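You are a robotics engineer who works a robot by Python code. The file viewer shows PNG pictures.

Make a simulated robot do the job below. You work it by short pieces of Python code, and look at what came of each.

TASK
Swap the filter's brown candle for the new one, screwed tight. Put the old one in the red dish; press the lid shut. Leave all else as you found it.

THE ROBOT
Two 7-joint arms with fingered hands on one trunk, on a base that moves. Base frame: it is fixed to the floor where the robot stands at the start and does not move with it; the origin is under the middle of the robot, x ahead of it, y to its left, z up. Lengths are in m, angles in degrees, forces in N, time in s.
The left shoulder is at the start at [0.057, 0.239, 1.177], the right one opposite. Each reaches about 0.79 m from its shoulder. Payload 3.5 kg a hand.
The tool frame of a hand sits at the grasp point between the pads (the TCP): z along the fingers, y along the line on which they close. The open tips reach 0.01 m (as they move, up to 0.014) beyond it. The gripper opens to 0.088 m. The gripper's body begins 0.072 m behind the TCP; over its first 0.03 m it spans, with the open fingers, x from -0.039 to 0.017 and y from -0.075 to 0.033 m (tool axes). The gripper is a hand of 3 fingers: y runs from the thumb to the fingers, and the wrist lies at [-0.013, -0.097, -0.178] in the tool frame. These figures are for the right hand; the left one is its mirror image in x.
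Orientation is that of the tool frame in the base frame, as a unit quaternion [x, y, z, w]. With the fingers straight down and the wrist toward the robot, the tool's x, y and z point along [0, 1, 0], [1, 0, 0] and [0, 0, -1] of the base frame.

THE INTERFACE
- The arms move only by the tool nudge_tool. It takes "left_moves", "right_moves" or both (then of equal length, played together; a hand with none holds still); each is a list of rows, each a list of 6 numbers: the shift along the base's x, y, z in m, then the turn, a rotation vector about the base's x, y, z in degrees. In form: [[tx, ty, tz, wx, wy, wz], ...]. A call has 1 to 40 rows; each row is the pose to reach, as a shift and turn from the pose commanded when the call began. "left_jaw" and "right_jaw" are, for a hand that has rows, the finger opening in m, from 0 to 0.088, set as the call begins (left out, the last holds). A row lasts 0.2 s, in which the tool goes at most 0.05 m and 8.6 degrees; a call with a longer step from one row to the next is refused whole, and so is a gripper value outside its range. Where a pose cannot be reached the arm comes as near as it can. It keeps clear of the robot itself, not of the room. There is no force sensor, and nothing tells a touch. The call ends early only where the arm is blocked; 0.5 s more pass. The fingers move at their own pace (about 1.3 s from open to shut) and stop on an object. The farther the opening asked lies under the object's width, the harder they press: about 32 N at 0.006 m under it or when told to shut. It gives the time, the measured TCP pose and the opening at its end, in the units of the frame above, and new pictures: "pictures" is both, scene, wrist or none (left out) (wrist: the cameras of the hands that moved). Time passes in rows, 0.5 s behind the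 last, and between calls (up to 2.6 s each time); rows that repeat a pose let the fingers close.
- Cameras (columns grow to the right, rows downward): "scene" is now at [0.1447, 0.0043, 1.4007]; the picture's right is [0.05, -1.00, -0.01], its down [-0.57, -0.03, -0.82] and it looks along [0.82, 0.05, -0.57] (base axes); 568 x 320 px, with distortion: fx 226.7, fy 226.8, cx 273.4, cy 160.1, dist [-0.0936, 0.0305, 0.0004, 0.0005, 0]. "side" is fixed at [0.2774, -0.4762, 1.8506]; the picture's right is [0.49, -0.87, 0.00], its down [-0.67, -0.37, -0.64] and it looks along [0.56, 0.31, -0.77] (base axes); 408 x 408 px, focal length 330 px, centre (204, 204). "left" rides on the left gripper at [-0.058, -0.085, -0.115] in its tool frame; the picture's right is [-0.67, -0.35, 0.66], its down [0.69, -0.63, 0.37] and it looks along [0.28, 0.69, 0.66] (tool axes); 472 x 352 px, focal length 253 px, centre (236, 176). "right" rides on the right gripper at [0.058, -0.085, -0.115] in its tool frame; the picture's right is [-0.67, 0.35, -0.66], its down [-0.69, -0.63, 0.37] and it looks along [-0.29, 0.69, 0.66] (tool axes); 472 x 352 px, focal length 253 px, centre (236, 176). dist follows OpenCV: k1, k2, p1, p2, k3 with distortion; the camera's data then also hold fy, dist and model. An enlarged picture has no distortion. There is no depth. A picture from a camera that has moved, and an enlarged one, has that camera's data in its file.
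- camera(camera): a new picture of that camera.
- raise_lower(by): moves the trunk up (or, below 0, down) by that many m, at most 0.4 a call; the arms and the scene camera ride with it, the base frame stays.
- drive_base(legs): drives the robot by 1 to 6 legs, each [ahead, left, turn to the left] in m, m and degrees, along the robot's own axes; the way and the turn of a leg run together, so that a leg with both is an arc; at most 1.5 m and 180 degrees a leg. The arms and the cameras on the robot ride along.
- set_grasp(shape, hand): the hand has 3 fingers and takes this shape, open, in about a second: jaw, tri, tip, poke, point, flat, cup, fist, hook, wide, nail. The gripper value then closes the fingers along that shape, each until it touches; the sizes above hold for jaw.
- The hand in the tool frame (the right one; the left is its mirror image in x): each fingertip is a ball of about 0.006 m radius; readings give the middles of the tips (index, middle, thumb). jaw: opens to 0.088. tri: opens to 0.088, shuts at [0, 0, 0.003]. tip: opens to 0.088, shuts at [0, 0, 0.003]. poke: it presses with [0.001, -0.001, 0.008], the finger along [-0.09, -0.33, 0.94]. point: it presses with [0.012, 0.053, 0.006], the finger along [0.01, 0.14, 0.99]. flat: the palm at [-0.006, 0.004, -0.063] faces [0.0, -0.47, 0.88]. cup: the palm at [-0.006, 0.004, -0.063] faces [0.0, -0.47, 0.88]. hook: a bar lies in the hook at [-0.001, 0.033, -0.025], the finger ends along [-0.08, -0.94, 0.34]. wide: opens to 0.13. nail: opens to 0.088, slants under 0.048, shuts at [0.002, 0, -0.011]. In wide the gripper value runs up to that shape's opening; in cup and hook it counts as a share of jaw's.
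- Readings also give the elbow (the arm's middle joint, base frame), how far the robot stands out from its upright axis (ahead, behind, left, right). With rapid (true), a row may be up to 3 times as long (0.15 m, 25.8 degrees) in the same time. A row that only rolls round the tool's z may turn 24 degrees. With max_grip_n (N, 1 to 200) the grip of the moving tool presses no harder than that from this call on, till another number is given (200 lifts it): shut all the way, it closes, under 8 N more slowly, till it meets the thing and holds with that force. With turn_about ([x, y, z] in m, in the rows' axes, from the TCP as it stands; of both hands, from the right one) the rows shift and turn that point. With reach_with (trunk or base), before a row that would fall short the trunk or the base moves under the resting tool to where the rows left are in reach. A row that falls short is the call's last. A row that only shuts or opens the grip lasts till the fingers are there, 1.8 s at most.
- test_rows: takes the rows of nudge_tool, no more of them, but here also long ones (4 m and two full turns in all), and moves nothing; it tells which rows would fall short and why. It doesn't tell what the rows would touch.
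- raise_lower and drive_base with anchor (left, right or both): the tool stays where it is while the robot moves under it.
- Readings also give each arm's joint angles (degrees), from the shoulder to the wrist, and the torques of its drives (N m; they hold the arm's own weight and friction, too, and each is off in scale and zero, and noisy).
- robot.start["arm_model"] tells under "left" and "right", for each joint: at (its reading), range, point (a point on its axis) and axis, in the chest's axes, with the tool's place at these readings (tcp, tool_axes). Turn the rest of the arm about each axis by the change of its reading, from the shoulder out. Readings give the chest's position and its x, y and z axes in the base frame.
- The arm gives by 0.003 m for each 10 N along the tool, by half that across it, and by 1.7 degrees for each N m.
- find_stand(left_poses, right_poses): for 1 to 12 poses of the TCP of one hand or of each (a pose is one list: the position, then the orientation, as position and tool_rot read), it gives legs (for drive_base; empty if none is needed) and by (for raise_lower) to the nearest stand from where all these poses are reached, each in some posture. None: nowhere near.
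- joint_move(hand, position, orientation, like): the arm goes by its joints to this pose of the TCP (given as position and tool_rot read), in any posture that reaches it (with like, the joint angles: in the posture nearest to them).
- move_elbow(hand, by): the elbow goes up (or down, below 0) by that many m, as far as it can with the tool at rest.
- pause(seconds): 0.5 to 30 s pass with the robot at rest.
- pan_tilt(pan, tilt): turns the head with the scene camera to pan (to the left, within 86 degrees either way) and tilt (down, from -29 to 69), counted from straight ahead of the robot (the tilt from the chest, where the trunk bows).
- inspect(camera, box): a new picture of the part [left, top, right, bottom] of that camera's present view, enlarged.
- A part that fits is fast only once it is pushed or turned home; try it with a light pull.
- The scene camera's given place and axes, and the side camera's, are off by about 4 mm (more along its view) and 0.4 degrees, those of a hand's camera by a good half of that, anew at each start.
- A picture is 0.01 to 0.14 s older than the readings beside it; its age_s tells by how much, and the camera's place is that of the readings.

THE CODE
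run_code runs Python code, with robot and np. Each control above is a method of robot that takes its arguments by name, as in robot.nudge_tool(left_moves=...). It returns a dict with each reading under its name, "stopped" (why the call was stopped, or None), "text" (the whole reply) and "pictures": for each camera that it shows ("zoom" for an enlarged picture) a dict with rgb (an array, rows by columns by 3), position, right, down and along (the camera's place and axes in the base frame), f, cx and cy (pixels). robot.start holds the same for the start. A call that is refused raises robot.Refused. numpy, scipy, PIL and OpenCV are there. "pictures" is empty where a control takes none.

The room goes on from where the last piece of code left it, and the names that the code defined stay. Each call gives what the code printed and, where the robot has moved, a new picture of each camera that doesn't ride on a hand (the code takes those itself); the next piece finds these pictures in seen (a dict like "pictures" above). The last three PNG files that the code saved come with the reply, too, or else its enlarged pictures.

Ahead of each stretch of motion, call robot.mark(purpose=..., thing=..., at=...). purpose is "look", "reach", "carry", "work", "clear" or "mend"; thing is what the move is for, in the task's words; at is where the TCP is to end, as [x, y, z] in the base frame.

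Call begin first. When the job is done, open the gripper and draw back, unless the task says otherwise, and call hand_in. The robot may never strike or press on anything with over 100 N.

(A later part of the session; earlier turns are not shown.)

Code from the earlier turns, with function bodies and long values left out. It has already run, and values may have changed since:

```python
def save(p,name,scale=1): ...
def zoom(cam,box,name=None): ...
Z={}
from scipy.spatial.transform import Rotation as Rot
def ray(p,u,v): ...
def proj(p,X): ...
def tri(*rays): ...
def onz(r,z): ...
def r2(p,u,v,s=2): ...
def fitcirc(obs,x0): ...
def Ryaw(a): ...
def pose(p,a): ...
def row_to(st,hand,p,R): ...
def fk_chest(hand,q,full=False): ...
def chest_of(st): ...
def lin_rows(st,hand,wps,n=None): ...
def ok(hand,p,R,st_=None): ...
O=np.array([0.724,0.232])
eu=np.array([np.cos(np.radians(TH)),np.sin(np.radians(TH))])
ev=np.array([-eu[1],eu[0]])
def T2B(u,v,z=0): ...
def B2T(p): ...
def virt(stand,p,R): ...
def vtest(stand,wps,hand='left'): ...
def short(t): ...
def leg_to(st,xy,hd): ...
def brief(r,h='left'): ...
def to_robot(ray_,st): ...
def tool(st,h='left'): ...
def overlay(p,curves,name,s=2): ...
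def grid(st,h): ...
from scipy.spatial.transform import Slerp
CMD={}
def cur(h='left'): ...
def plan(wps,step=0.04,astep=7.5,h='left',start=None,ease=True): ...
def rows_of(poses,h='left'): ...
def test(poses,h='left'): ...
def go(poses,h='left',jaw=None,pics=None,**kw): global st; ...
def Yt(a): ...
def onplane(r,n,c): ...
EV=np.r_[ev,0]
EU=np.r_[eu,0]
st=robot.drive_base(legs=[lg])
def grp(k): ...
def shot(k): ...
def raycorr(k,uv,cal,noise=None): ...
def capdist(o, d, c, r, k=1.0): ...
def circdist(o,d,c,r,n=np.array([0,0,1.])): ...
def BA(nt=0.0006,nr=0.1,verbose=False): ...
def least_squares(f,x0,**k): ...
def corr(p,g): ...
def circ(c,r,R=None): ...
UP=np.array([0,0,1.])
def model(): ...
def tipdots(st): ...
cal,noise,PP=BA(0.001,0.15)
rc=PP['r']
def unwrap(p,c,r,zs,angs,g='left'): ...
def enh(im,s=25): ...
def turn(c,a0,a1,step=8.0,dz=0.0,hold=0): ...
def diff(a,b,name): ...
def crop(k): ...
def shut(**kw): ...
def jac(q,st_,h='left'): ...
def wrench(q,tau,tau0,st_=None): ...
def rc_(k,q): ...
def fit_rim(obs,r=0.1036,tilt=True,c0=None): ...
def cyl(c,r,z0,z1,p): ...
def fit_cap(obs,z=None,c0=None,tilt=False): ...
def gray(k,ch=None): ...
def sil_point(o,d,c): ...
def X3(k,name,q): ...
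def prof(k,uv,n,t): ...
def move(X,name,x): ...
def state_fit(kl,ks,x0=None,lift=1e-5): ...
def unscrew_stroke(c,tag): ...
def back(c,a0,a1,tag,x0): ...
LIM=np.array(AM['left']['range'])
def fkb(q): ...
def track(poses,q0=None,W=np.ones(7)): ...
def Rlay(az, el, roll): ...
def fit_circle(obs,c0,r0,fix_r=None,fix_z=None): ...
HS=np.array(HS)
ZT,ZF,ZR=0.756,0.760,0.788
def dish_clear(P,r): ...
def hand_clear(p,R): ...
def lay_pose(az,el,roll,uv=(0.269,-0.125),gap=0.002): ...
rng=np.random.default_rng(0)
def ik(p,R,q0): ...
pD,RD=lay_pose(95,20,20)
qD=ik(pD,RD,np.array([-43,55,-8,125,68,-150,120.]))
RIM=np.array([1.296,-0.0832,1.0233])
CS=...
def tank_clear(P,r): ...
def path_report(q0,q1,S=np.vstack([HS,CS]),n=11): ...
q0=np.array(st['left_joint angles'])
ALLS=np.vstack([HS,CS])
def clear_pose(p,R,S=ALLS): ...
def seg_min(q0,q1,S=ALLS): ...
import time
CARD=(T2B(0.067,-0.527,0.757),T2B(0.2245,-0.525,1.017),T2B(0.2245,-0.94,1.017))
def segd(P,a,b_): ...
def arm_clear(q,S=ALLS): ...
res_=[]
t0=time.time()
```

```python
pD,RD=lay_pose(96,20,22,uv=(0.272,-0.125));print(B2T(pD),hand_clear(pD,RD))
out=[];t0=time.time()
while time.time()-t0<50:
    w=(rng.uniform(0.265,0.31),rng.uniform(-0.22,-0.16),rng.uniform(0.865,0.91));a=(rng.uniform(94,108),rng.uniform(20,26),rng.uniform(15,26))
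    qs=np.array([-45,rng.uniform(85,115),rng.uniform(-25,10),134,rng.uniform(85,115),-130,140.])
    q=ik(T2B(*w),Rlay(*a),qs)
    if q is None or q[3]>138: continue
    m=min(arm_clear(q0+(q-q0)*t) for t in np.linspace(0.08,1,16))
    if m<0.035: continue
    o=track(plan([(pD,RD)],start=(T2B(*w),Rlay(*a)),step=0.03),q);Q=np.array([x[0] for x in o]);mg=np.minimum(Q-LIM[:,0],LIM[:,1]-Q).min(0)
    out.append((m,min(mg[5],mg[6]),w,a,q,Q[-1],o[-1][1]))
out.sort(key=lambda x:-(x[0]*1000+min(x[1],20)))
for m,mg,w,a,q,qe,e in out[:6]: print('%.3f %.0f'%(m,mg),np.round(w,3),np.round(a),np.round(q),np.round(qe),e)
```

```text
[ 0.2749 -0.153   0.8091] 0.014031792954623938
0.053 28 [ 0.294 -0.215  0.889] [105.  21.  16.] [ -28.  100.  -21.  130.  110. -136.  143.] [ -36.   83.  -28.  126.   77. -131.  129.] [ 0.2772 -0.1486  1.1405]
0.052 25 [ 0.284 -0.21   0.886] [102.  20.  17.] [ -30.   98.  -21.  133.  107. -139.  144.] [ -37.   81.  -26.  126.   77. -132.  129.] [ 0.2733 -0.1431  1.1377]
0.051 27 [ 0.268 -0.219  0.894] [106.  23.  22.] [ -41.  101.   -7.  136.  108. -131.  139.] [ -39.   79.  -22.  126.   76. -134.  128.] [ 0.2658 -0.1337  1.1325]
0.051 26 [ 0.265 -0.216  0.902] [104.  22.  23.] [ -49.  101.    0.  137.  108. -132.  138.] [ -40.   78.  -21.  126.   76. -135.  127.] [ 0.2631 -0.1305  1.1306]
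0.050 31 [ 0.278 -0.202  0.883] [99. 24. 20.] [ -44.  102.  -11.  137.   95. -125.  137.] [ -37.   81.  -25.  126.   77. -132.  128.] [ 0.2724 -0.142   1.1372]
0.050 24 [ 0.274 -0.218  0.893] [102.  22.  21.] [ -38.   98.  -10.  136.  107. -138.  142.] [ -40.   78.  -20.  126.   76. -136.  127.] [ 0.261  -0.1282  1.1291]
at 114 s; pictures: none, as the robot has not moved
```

```python
m,mg,w,a,qA,qe,e=out[0];pA,RA=T2B(*w),Rlay(*a)
path_report(q0,qA)
robot.mark(purpose='carry',thing='old candle into the red dish',at=list(map(float,pD)))
st=robot.joint_move(hand='left',position=list(map(float,pA)),orientation=list(map(float,RA.as_quat())),like=list(map(float,qA)));CMD.clear();brief(st);print(B2T(tool(st)[0]),B2T(st['left_elbow']))
Z['L29']=robot.camera(camera='left')['pictures']['left'];save(Z['L29'],'a.png',2)
Z['sd_29']=zoom('side',[130,150,270,290],'b.png');Z['sc_29']=zoom('scene',[150,130,400,320],'c.png');stL29=st
```

```text
0.0 tcp [ 0.6183 -0.2438  1.1459] elbow [ 0.3265 -0.2774  1.1345] tank 0.033 wall 0.254 top 1.38
0.1 tcp [ 0.6205 -0.273   1.177 ] elbow [ 0.3253 -0.2669  1.141 ] tank 0.064 wall 0.289 top 1.40
0.2 tcp [ 0.6166 -0.3127  1.1889] elbow [ 0.3238 -0.2575  1.1478] tank 0.079 wall 0.335 top 1.39
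0.3 tcp [ 0.6061 -0.355   1.1786] elbow [ 0.3222 -0.2491  1.1547] tank 0.074 wall 0.374 top 1.37
0.4 tcp [ 0.5879 -0.3912  1.1464] elbow [ 0.3204 -0.2416  1.1617] tank 0.064 wall 0.405 top 1.33
0.5 tcp [ 0.5613 -0.413   1.0965] elbow [ 0.3185 -0.2348  1.1688] tank 0.057 wall 0.421 top 1.28
0.6 tcp [ 0.5252 -0.4142  1.0364] elbow [ 0.3165 -0.2288  1.1762] tank 0.062 wall 0.416 top 1.22
0.7 tcp [ 0.4796 -0.3919  0.9756] elbow [ 0.3145 -0.2236  1.1839] tank 0.067 wall 0.388 top 1.16
0.8 tcp [ 0.4247 -0.3472  0.9249] elbow [ 0.3125 -0.2191  1.1919] tank 0.087 wall 0.338 top 1.11
0.9 tcp [ 0.3621 -0.2854  0.8937] elbow [ 0.3104 -0.2155  1.2003] tank 0.110 wall 0.273 top 1.07
1.0 tcp [ 0.2941 -0.2148  0.8889] elbow [ 0.3084 -0.2129  1.2092] tank 0.155 wall 0.198 top 1.05
t 117.0 stopped None |pos [0.9733, -0.0333, 0.8894] rot [0.638, 0.521, 0.326, -0.465] open 0.0321
  q [-26.5, 103.8, -24.4, 131.5, 107.3, -129.9, 141.0] tau [0.93, 10.25, 2.93, 0.98, 0.35, -0.26, -0.1] elbow [0.9846, -0.0487, 1.2199] base [0.4491, -0.0845, -80.4] chest [0.4492, -0.0914, 1.1717]
[ 0.2938 -0.2149  0.8894] [ 0.3078 -0.228   1.2199]
at 117 s; pictures: scene, side, a.png, b.png, c.png
```

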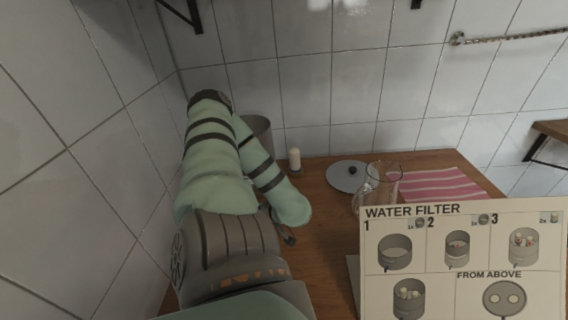

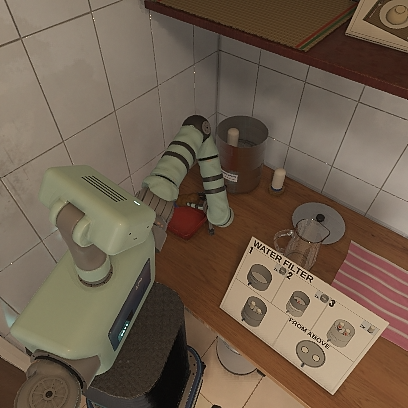

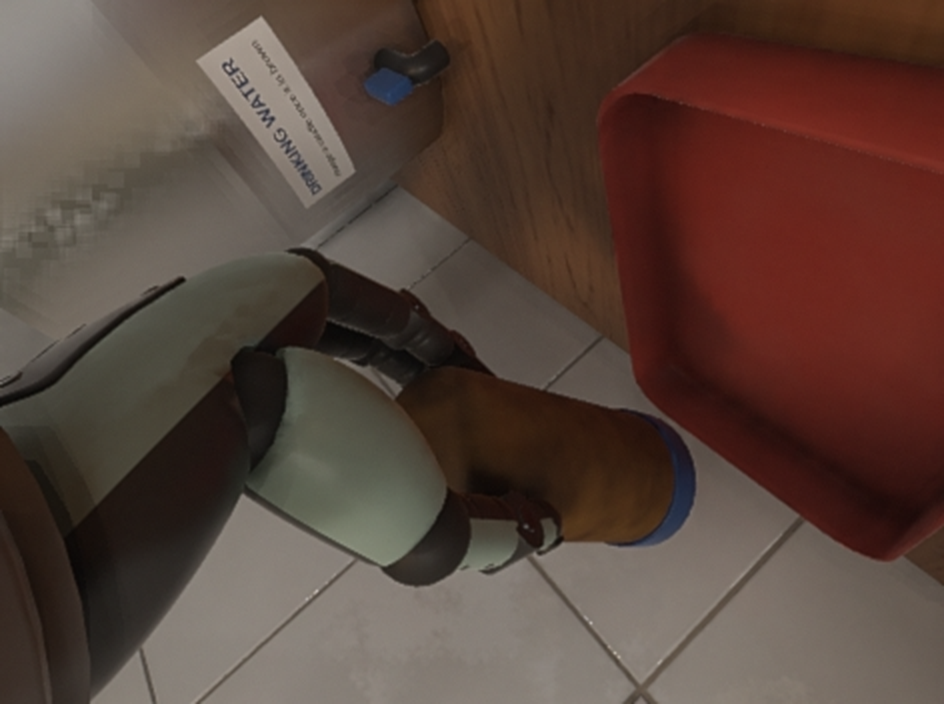

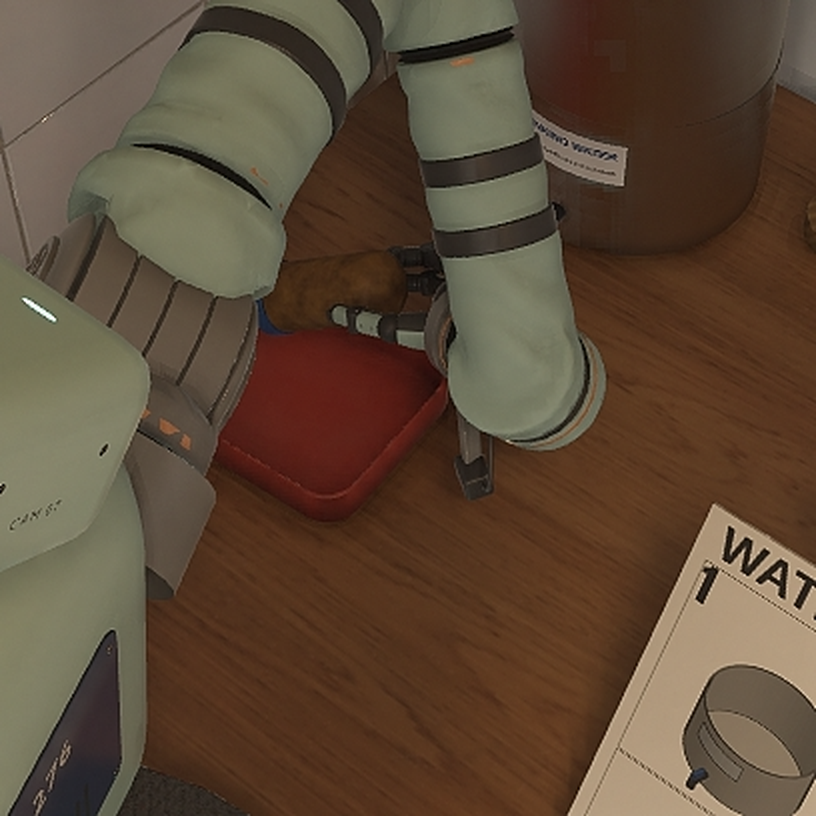

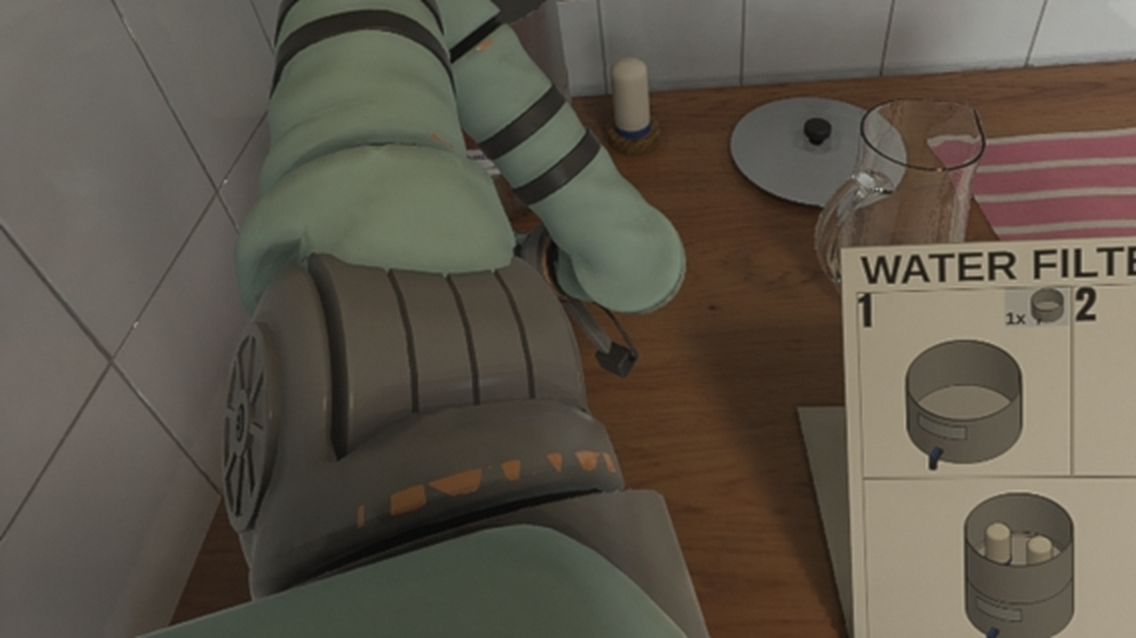

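```python
def rect(u0,u1,v0,v1,z): return np.array([T2B(u,v,z) for u,v in ((u0,v0),(u1,v0),(u1,v1),(u0,v1),(u0,v0))])
def dens(X,n=20): return np.vstack([np.linspace(X[i],X[i+1],n) for i in range(len(X)-1)])
q=corr(Z['L29'],'left')
cv_=[(dens(rect(0.195,0.343,-0.261,-0.043,z_)),col) for z_,col in ((ZR,(255,255,0)),(ZF,(0,255,0)))]
cv_=[(X[((X-q['position'])@q['along'])>0.03],c_) for X,c_ in cv_]
p_,R_=tool(st)
cv_.append((circ(p_+R_.apply([0.003,-0.003,0.076]),0.026,R_),(0,255,255)))
overlay(q,cv_,'a.png')
ps=plan([(pD+np.array([0,0,0.03])-0.012*EV,RD),(pD,RD)],step=0.025)
print(len(ps),test(ps),[round(hand_clear(*x),3) for x in ps])
```

```text
7 every row is in reach
left fingertips at the last pose, as now bent (base frame): [[0.987, 0.028, 0.796], [0.994, 0.032, 0.806], [0.943, 0.038, 0.817]] [np.float64(0.071), np.float64(0.06), np.float64(0.048), np.float64(0.035), np.float64(0.024), np.float64(0.019), np.float64(0.014)]
at 117 s; pictures: scene, side, a.png
```

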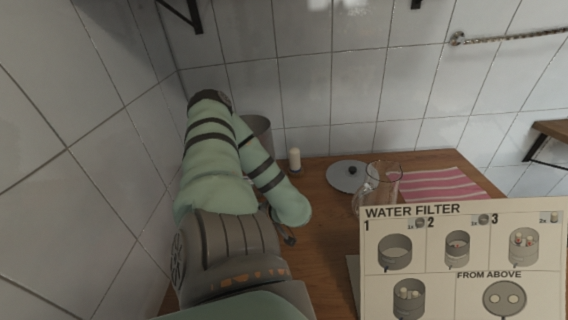

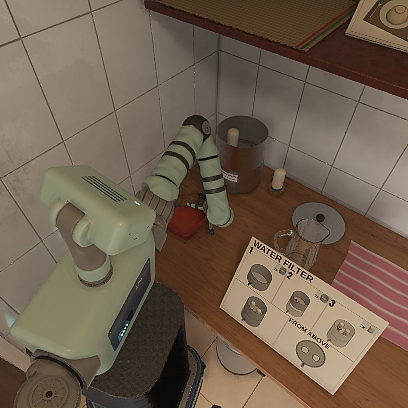

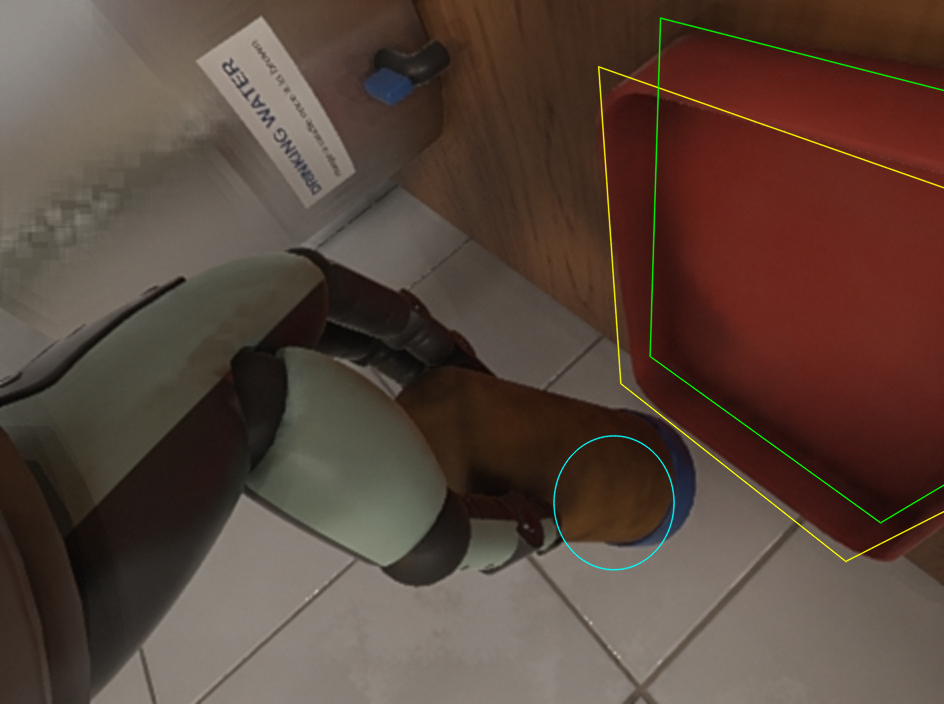

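```python
for z_ in (0.784,0.788): print([np.round(B2T(onz(rc_('L29',q_),z_))[:2],3) for q_ in [(680,103),(800,128),(940,170),(603,160),(623,310),(700,437),(840,540)]])
pD2=pD-0.006*EV-0.003*EU-0.002*UP
ps=plan([(pD2+np.array([0,0,0.03])-0.010*EV,RD),(pD2,RD)],step=0.018)
print(hand_clear(pD2,RD),test(ps).split('\n')[0])
go(ps);print(B2T(st['left_elbow']))
Z['L30']=robot.camera(camera='left')['pictures']['left'];save(Z['L30'],'a.png',2)
Z['sd_30']=zoom('side',[145,175,245,275],'b.png');stL30=st
```

```text
[array([ 0.315, -0.255]), array([ 0.28, -0.26]), array([ 0.249, -0.261]), array([ 0.348, -0.22 ]), array([ 0.342, -0.125]), array([ 0.284, -0.044]), array([ 0.203, -0.051])]
[array([ 0.312, -0.259]), array([ 0.278, -0.263]), array([ 0.248, -0.264]), array([ 0.344, -0.225]), array([ 0.338, -0.133]), array([ 0.282, -0.055]), array([ 0.204, -0.062])]
0.014840489235760696 every row is in reach
t 119.6 stopped None |pos [0.9634, 0.0264, 0.8057] rot [0.695, 0.429, 0.338, -0.467] open 0.0321
  q [-30.6, 84.6, -33.7, 125.7, 78.4, -129.1, 130.6] tau [-1.45, 9.46, 1.69, 2.02, -0.11, -0.23, -0.07] elbow [0.9749, 0.0181, 1.1441] base [0.4491, -0.0845, -80.4] chest [0.4477, -0.0907, 1.1749]
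  err [ 0.0013  0.0007 -0.0014] [0.4604 0.3595 0.2481]
[ 0.286  -0.1641  1.1441]
at 120 s; pictures: scene, side, a.png, b.png
```

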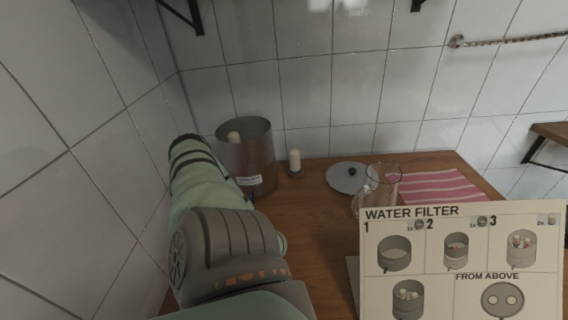

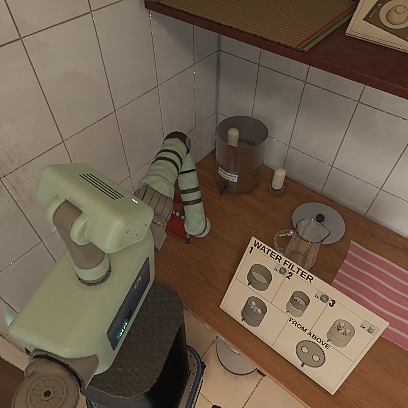

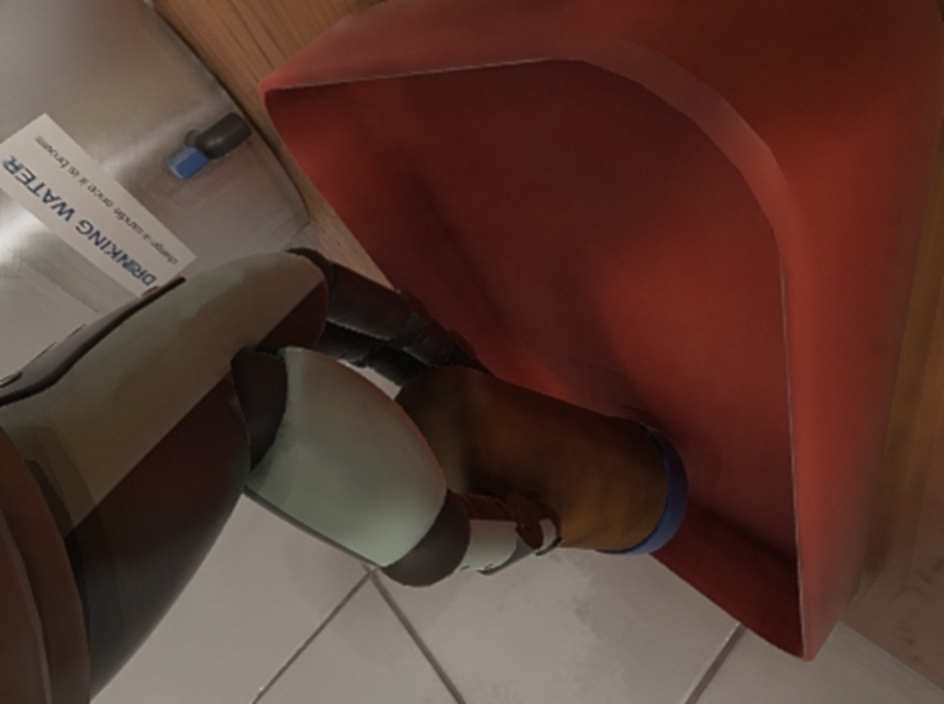

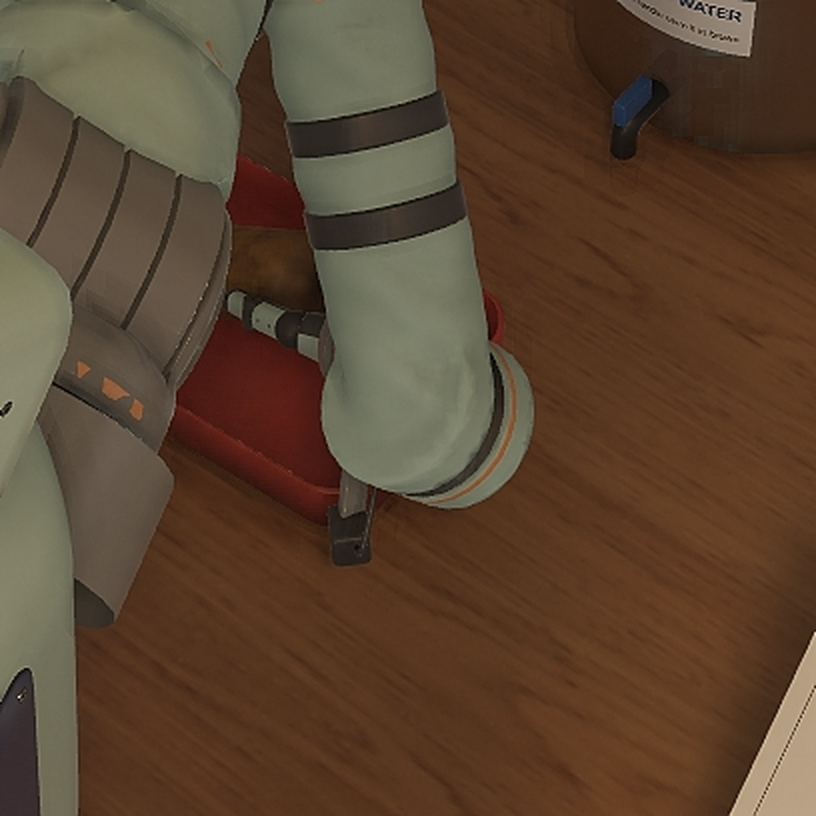

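```python
pE=pD2-0.006*UP
print(hand_clear(pE,RD))
go([(pD2-0.003*UP,RD),(pE,RD)])
robot.mark(purpose='clear',thing='old candle',at=list(map(float,pA)))
go([cur()],jaw=0.066)
if st['left_opening']<0.06: go([cur()]*2)
Z['L31']=robot.camera(camera='left')['pictures']['left'];save(Z['L31'],'a.png',2)
Z['sd_31']=zoom('side',[145,175,245,275],'b.png')
```

```text
0.011512879427269626
t 120.3 stopped None |pos [0.9626, 0.0244, 0.8006] rot [0.694, 0.43, 0.339, -0.467] open 0.0322
  q [-29.5, 82.9, -34.4, 124.3, 78.0, -129.9, 130.2] tau [-0.82, 8.95, 1.75, 1.82, 0.08, -0.07, 0.04] elbow [0.9698, 0.0235, 1.1338] base [0.4492, -0.0845, -80.4] chest [0.4476, -0.0909, 1.1749]
  err [ 0.0005 -0.0013 -0.0005] [0.5238 0.1877 0.3243]
t 121.7 stopped None |pos [0.9626, 0.0248, 0.8002] rot [0.695, 0.43, 0.339, -0.466] open 0.0676
  q [-29.7, 83.0, -34.4, 124.4, 77.7, -129.7, 130.2] tau [-1.12, 9.34, 1.74, 1.96, 0.14, -0.06, 0.01] elbow [0.9698, 0.0235, 1.1338] base [0.4492, -0.0845, -80.4] chest [0.4478, -0.0906, 1.1749]
  err [ 0.0005 -0.0009 -0.0009] [0.3908 0.1773 0.236 ]
at 122 s; pictures: scene, side, a.png, b.png
```

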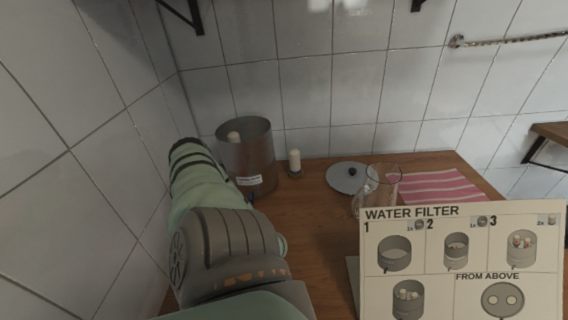

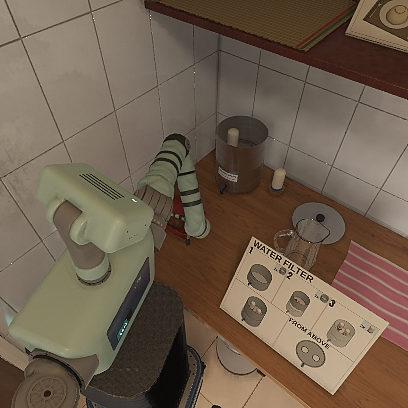

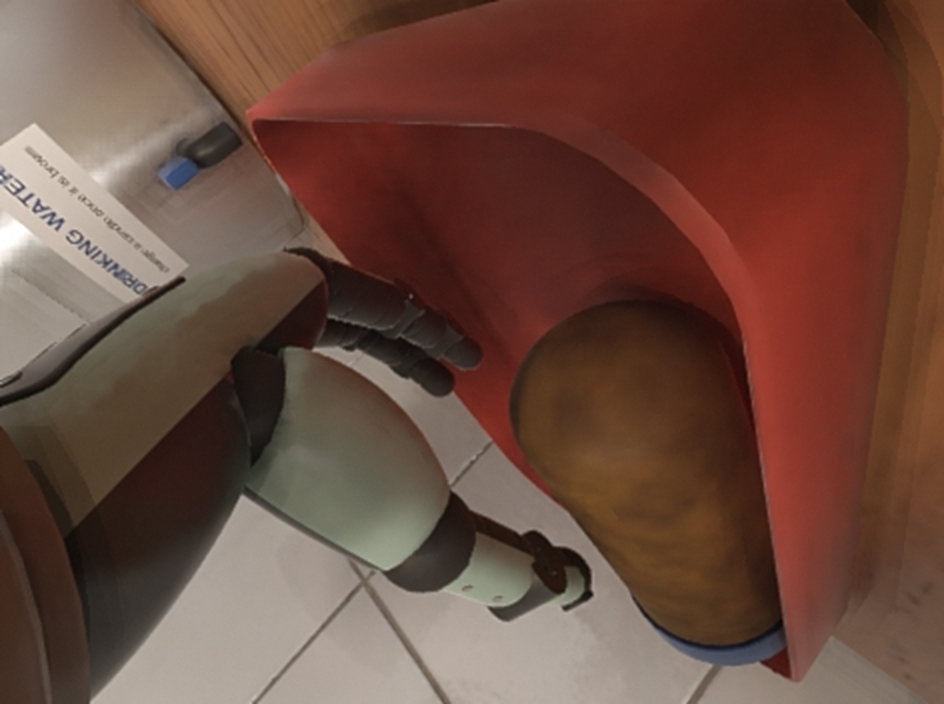

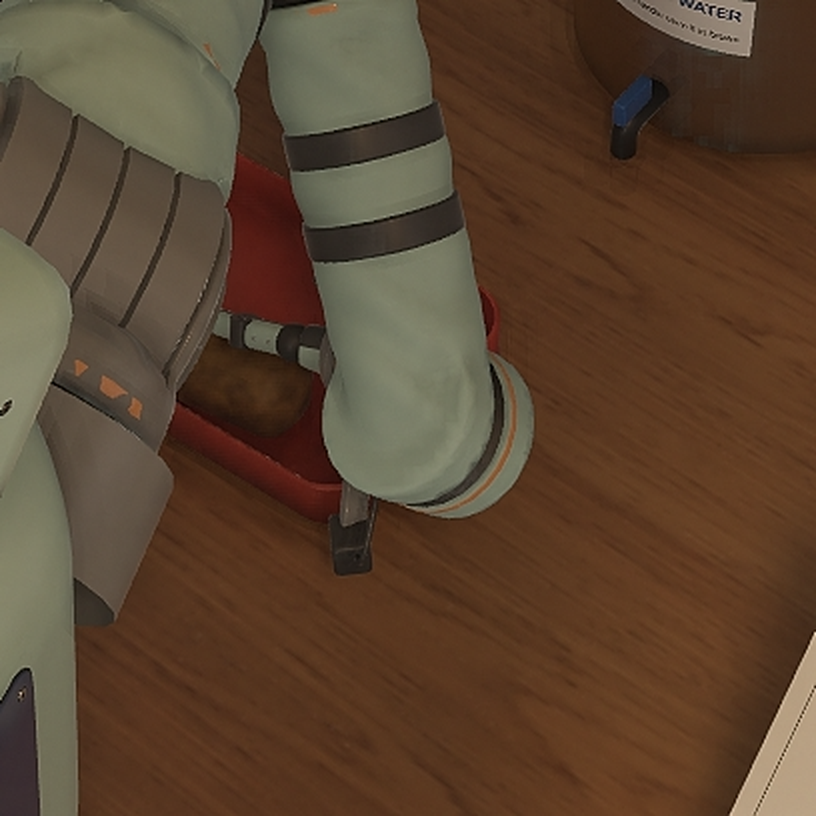

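```python
JUG=np.array([1.001,-0.476,0.965])
print('jug',fit_circle({'sc_l1':[(505,250),(540,205),(620,184),(540,298),(620,322),(700,326)],'sd_l':[(232,345),(265,282),(340,260),(260,420),(320,462),(400,482)]},JUG,0.054)[0])
print('handle',B2T(tri(rc_('sd_l',(35,450)),rc_('sc_n2',(762,600)))[0]))
def clear_all(q,S=HS):
    p,Rm,pts=fkb(q);W=p+S[:,:3]@Rm.T;r=S[:,3]
    A_=np.array([pts[3]+(pts[5]-pts[3])*t for t in np.linspace(0,1,6)]+[(pts[1]+pts[3])/2]);W=np.vstack([W,A_]);r=np.r_[r,np.full(len(A_),0.052)]
    cy=lambda c,R_,zt:(np.hypot(np.maximum(0,np.hypot(*(W[:,:2]-c[:2]).T)-R_),np.maximum(0,W[:,2]-zt))-r).min()
    cd=(np.array([min(segd(w,CARD[0],CARD[1]),segd(w,CARD[1],CARD[2])) for w in W])-r).min()
    return dict(tank=cy(RIM,0.104,1.023),jug=min(cy(JUG,0.058,0.97),cy(T2B(0.36,-0.56),0.025,0.94)),card=cd,wall=(0.066-(W[:,:2]-O)@ev-r).min(),back=(0.795-(W[:,:2]-O)@eu-r).min(),low=(W[:,2]-r).min()-0.756)
def report(ps,S=HS,every=3):
    o=track(ps);cs=[clear_all(x[0],S) for x in o]
    print(len(ps),{k:round(float(min(c[k] for c in cs)),3) for k in cs[0]})
    for q,e,w in o[::every]+[o[-1]]: print('   ',np.round(q),e,w)
    print(test(ps[:40]).split('\n')[0][:250])
cn=np.array([1.3109,-0.2679,0.848])
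Rm1=Slerp([0,1],Rot.concatenate([RD,Yt(35)]))
psN=plan([(T2B(0.29,-0.19,0.865),Rm1(0.08)),(T2B(0.45,-0.35,0.93),Rm1(0.7)),(T2B(0.62,-0.39,0.945),Yt(35)),(cn+0.06*UP,Yt(35))],step=0.035)
report(psN)
report(psN+[(cn,Yt(35))],every=30)
```

```text
jug [ 1.0027 -0.474   0.9621  0.0495]
handle [ 0.3482 -0.5499  0.8951]
19 {'tank': 0.035, 'jug': 0.075, 'card': 0.093, 'wall': 0.181, 'back': 0.076, 'low': 0.033}
    [ -31.   87.  -32.  128.   80. -129.  132.] [ 0.2879 -0.1668  1.1515] [ 0.2063 -0.3222  0.9241]
    [-38. 117. -22. 134.  86. -97. 133.] [ 0.3045 -0.2652  1.2744] [ 0.2447 -0.3582  1.0093]
    [-24. 131. -30. 126.  93. -76. 129.] [ 0.2808 -0.3073  1.3328] [ 0.3062 -0.4024  1.063 ]
    [-19. 130. -28. 112. 100. -70. 128.] [ 0.2798 -0.2986  1.3342] [ 0.3725 -0.4328  1.0978]
    [-21. 117. -15.  92. 101. -76. 125.] [ 0.3007 -0.2693  1.2875] [ 0.4507 -0.4445  1.1162]
    [  4.  92. -10.  66.  86. -91. 117.] [ 0.3212 -0.2494  1.1725] [ 0.5347 -0.4351  1.1227]
    [ 24.  80. -17.  42.  72. -84. 100.] [ 0.3266 -0.303   1.1232] [ 0.5821 -0.4287  1.0858]
    [ 24.  80. -17.  42.  72. -84. 100.] [ 0.3266 -0.303   1.1232] [ 0.5821 -0.4287  1.0858]
every row is in reach
20 {'tank': 0.035, 'jug': 0.075, 'card': 0.093, 'wall': 0.181, 'back': 0.076, 'low': 0.033}
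    [ -31.   87.  -32.  128.   80. -129.  132.] [ 0.2879 -0.1668  1.1515] [ 0.2063 -0.3222  0.9241]
    [ 28.  72. -21.  31.  65. -74.  95.] [ 0.3211 -0.3293  1.0928] [ 0.5821 -0.4287  1.0258]
every row is in reach
at 122 s; pictures: scene, side
```

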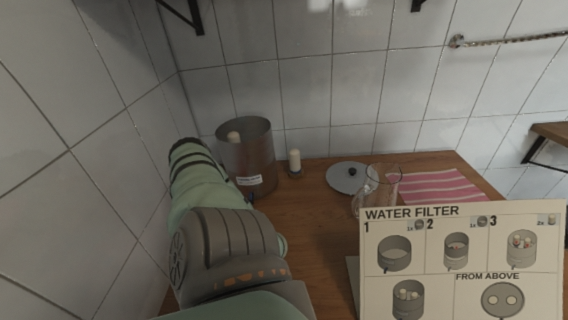

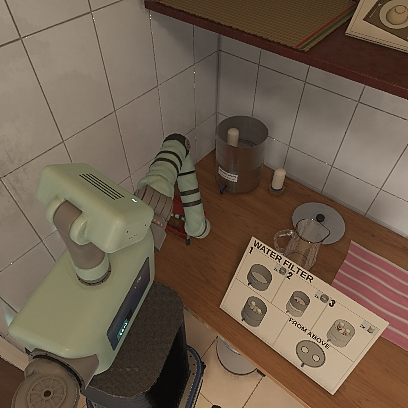

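```python
robot.mark(purpose='reach',thing='new candle',at=list(map(float,cn)))
go(psN,jaw=0.066);print(B2T(st['left_elbow']));stL32=st
Z['L32']=zoom('left',[180,130,440,330]);Z['sd_32']=zoom('side',[235,125,325,215],'b.png');Z['sd_d32']=zoom('side',[130,170,230,270],'c.png')
n=PP['new']
overlay(corr(Z['L32'],'left'),[(circ(n-[0,0,h],rc),(255,255,0)) for h in (0,0.08)]+tipdots(st),'a.png')
```

```text
t 126.5 stopped None |pos [1.3112, -0.268, 0.9073] rot [0.542, 0.84, -0.001, -0.003] open 0.0671
  q [22.3, 81.2, -16.4, 43.5, 74.3, -84.5, 100.1] tau [4.16, 16.95, 5.29, 0.43, -0.21, 0.06, 0.09] elbow [0.9906, -0.1211, 1.1268] base [0.4492, -0.0845, -80.4] chest [0.448, -0.0919, 1.1723]
  err [ 0.0003 -0.0001 -0.0007] [ 0.0899  0.3512 -0.0633]
[ 0.327  -0.298   1.1268]
at 127 s; pictures: scene, side, b.png, c.png, a.png
```

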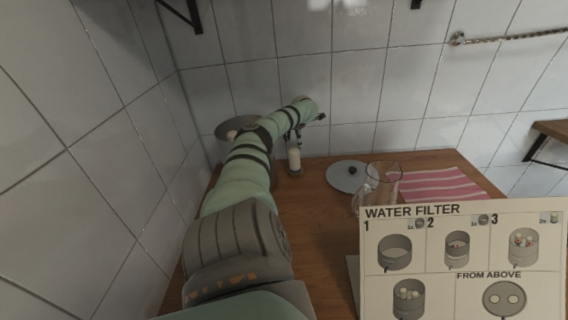

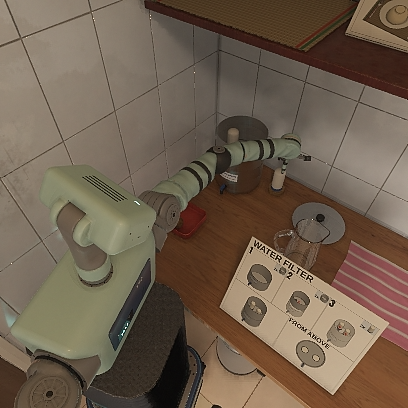

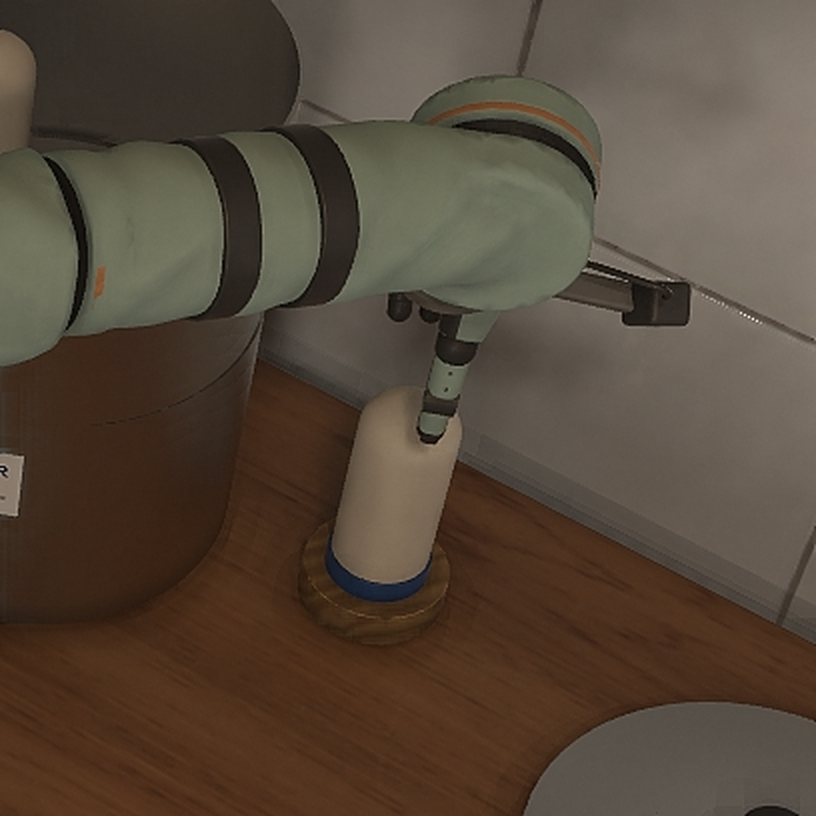

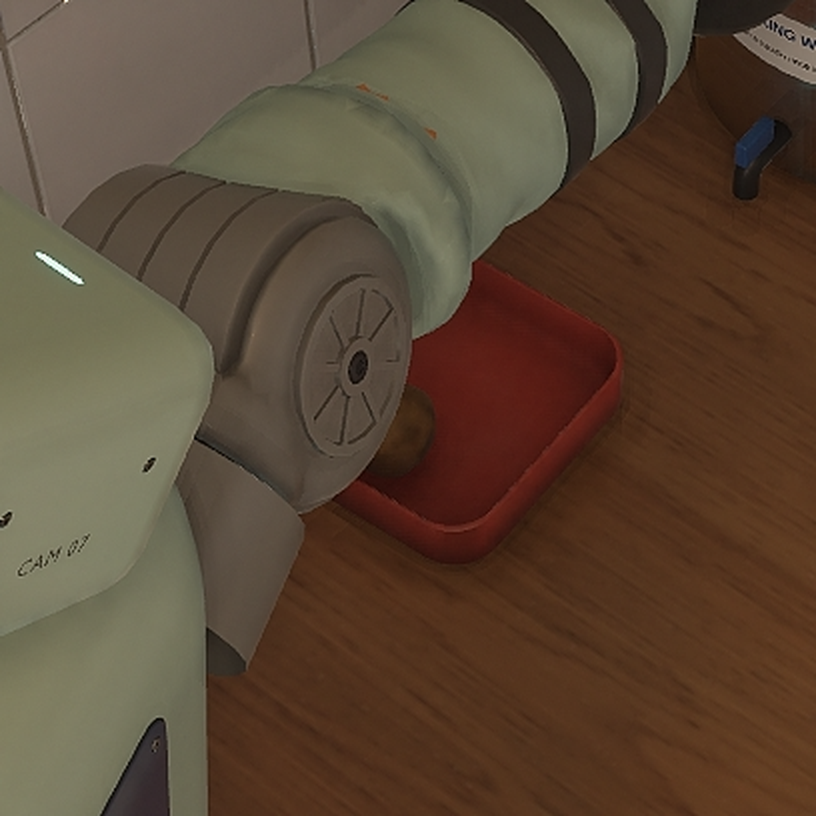

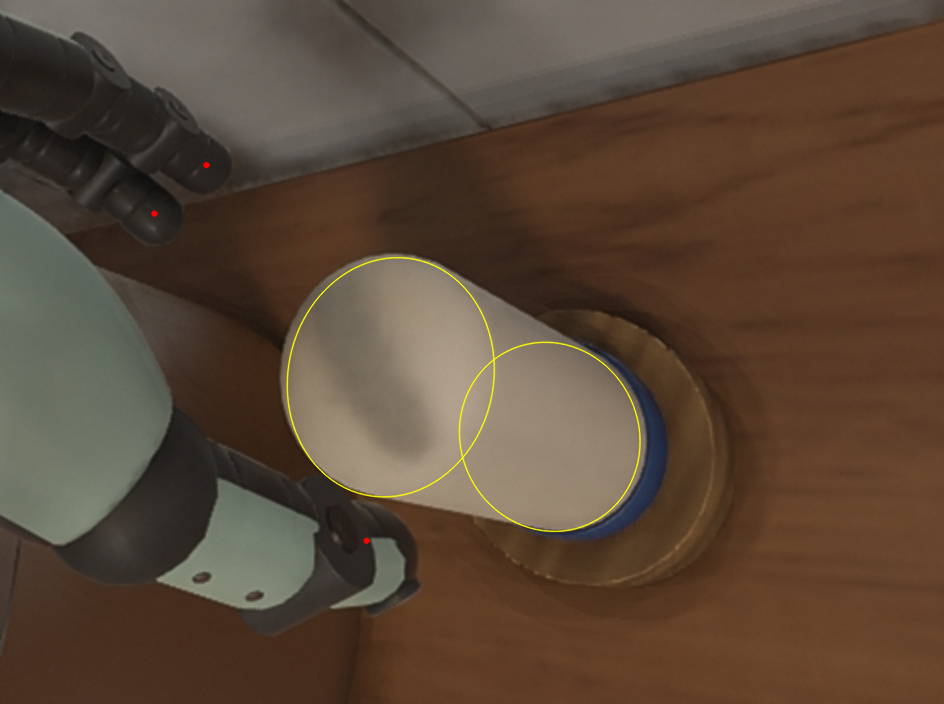

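```python
obs={'L32':[(280,378),(296,315),(340,268),(395,253),(450,269),(510,302),(570,335),(295,440),(340,486),(420,505),(480,515)],'sd_32':[(357,435),(372,402),(400,386),(462,435),(345,490),(448,490),(336,535),(434,550)]}
c,tl,e=fit_cap(obs,c0=PP['new']);print(c,tl,e,PP['new'])
c,tl,e=fit_cap(obs,c0=PP['new'],z=0.8644);print(c,tl,e)
print(fit_circle({'L32':[(647,440),(638,478),(612,513),(570,531),(635,392),(605,360)],'sd_32':[(338,560),(355,576),(380,583),(410,580),(428,565)]},[1.31,-0.268,0.785],0.024,fix_r=0.024))
overlay(corr(Z['sd_32'],'side'),[(circ(n-[0,0,h],rc),(255,255,0)) for h in (0,0.08)]+tipdots(st),'a.png')
```

```text
[ 1.3115 -0.268   0.8632] [-0. -0.] [-1.4 -2.  -1.   0.1  0.7  1.4  2.3  0.3  1.6  1.   0.1  0.7  0.7  3.1
 -1.3 -0.  -1.8 -1.4  0.2 -0.  -0.  -0. ] [ 1.3109 -0.2679  0.8644]
[ 1.3114 -0.2681  0.8634] [-0. -0.] [-1.6 -2.2 -1.   0.1  0.7  1.4  2.3  0.1  1.4  0.9 -0.   0.8  0.7  3.
 -1.5  0.1 -1.9 -1.3  0.1 -1.  -0.  -0. ]
(array([ 1.3105, -0.2689,  0.7859,  0.024 ]), array([ 1.7,  0.8,  0.5, -0. ,  1.9,  0.6,  1. ,  0.8, -1.1, -1.9, -2.7,
        0.4]))
at 127 s; pictures: a.png
```

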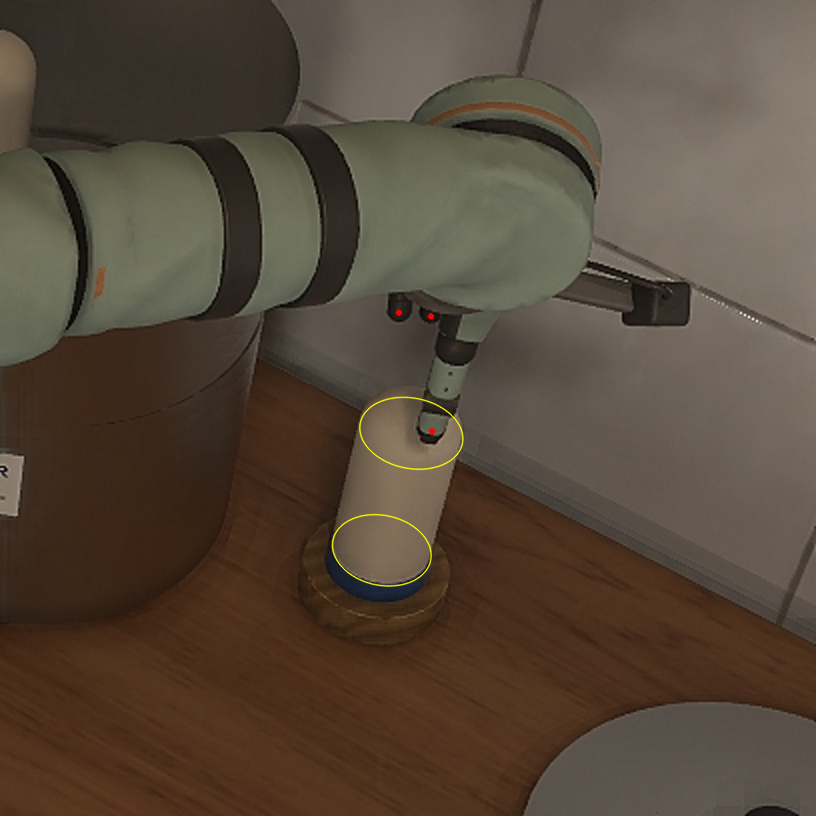

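```python
cn=np.array([1.3112,-0.2683,0.845])
ps=plan([(cn,Yt(35))],step=0.018);print(test(ps).split('\n')[0])
go(ps)
shut(max_grip_n=18);print(st['left_fingertips'])
Z['L33']=zoom('left',[150,110,452,352],'a.png');stL33=st
robot.mark(purpose='carry',thing='new candle',at=[1.289,-0.127,1.15])
go([(cn+UP*d,Yt(35)) for d in (0.004,0.012,0.025,0.042,0.055)]);print(st['left_fingertips'])
Z['L34']=zoom('left',[150,110,452,352],'b.png');Z['sd_34']=zoom('side',[245,135,315,205],'c.png');Z['sc_34']=zoom('scene',[255,125,345,185]);stL34=st
```

```text
every row is in reach
t 128.0 stopped None |pos [1.3114, -0.2658, 0.8454] rot [0.542, 0.84, -0.002, -0.003] open 0.0671
  q [26.5, 73.5, -19.8, 33.4, 66.8, -75.0, 95.8] tau [4.46, 16.67, 3.6, 0.92, -0.27, 0.06, 0.04] elbow [0.9826, -0.1448, 1.0927] base [0.4492, -0.0845, -80.4] chest [0.448, -0.0919, 1.1723]
  err [0.0002 0.0025 0.0004] [-0.0064  0.4132 -0.0633]
t 129.9 stopped None |pos [1.3115, -0.2655, 0.8456] rot [0.542, 0.84, -0.002, -0.003] open 0.0383
  q [26.5, 73.5, -19.8, 33.4, 66.8, -75.0, 95.8] tau [5.67, 16.12, 3.76, 0.77, -0.18, 0.13, 0.01] elbow [0.9826, -0.1448, 1.0927] base [0.4492, -0.0845, -80.4] chest [0.4481, -0.0917, 1.1723]
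  err [0.0003 0.0028 0.0006] [-0.0064  0.4132 -0.0633]
[[-0.0048, 0.0264, 0.0019], [0.0098, 0.0253, 0.0037], [-0.0002, -0.0276, 0.0031]]
t 131.4 stopped None |pos [1.311, -0.2676, 0.8975] rot [0.542, 0.84, -0.002, -0.003] open 0.0375
  q [22.2, 79.8, -15.7, 42.9, 72.6, -83.7, 100.0] tau [5.06, 18.22, 5.34, 0.17, -0.61, 0.07, -0.03] elbow [0.9907, -0.122, 1.1166] base [0.4491, -0.0845, -80.4] chest [0.4484, -0.0921, 1.1723]
  err [-0.0002  0.0007 -0.0025] [-0.0064  0.4132 -0.0633]
[[-0.0066, 0.0261, 0.0028], [0.0101, 0.0255, 0.0035], [-0.0002, -0.0276, 0.0031]]
at 131 s; pictures: scene, side, a.png, b.png, c.png
```

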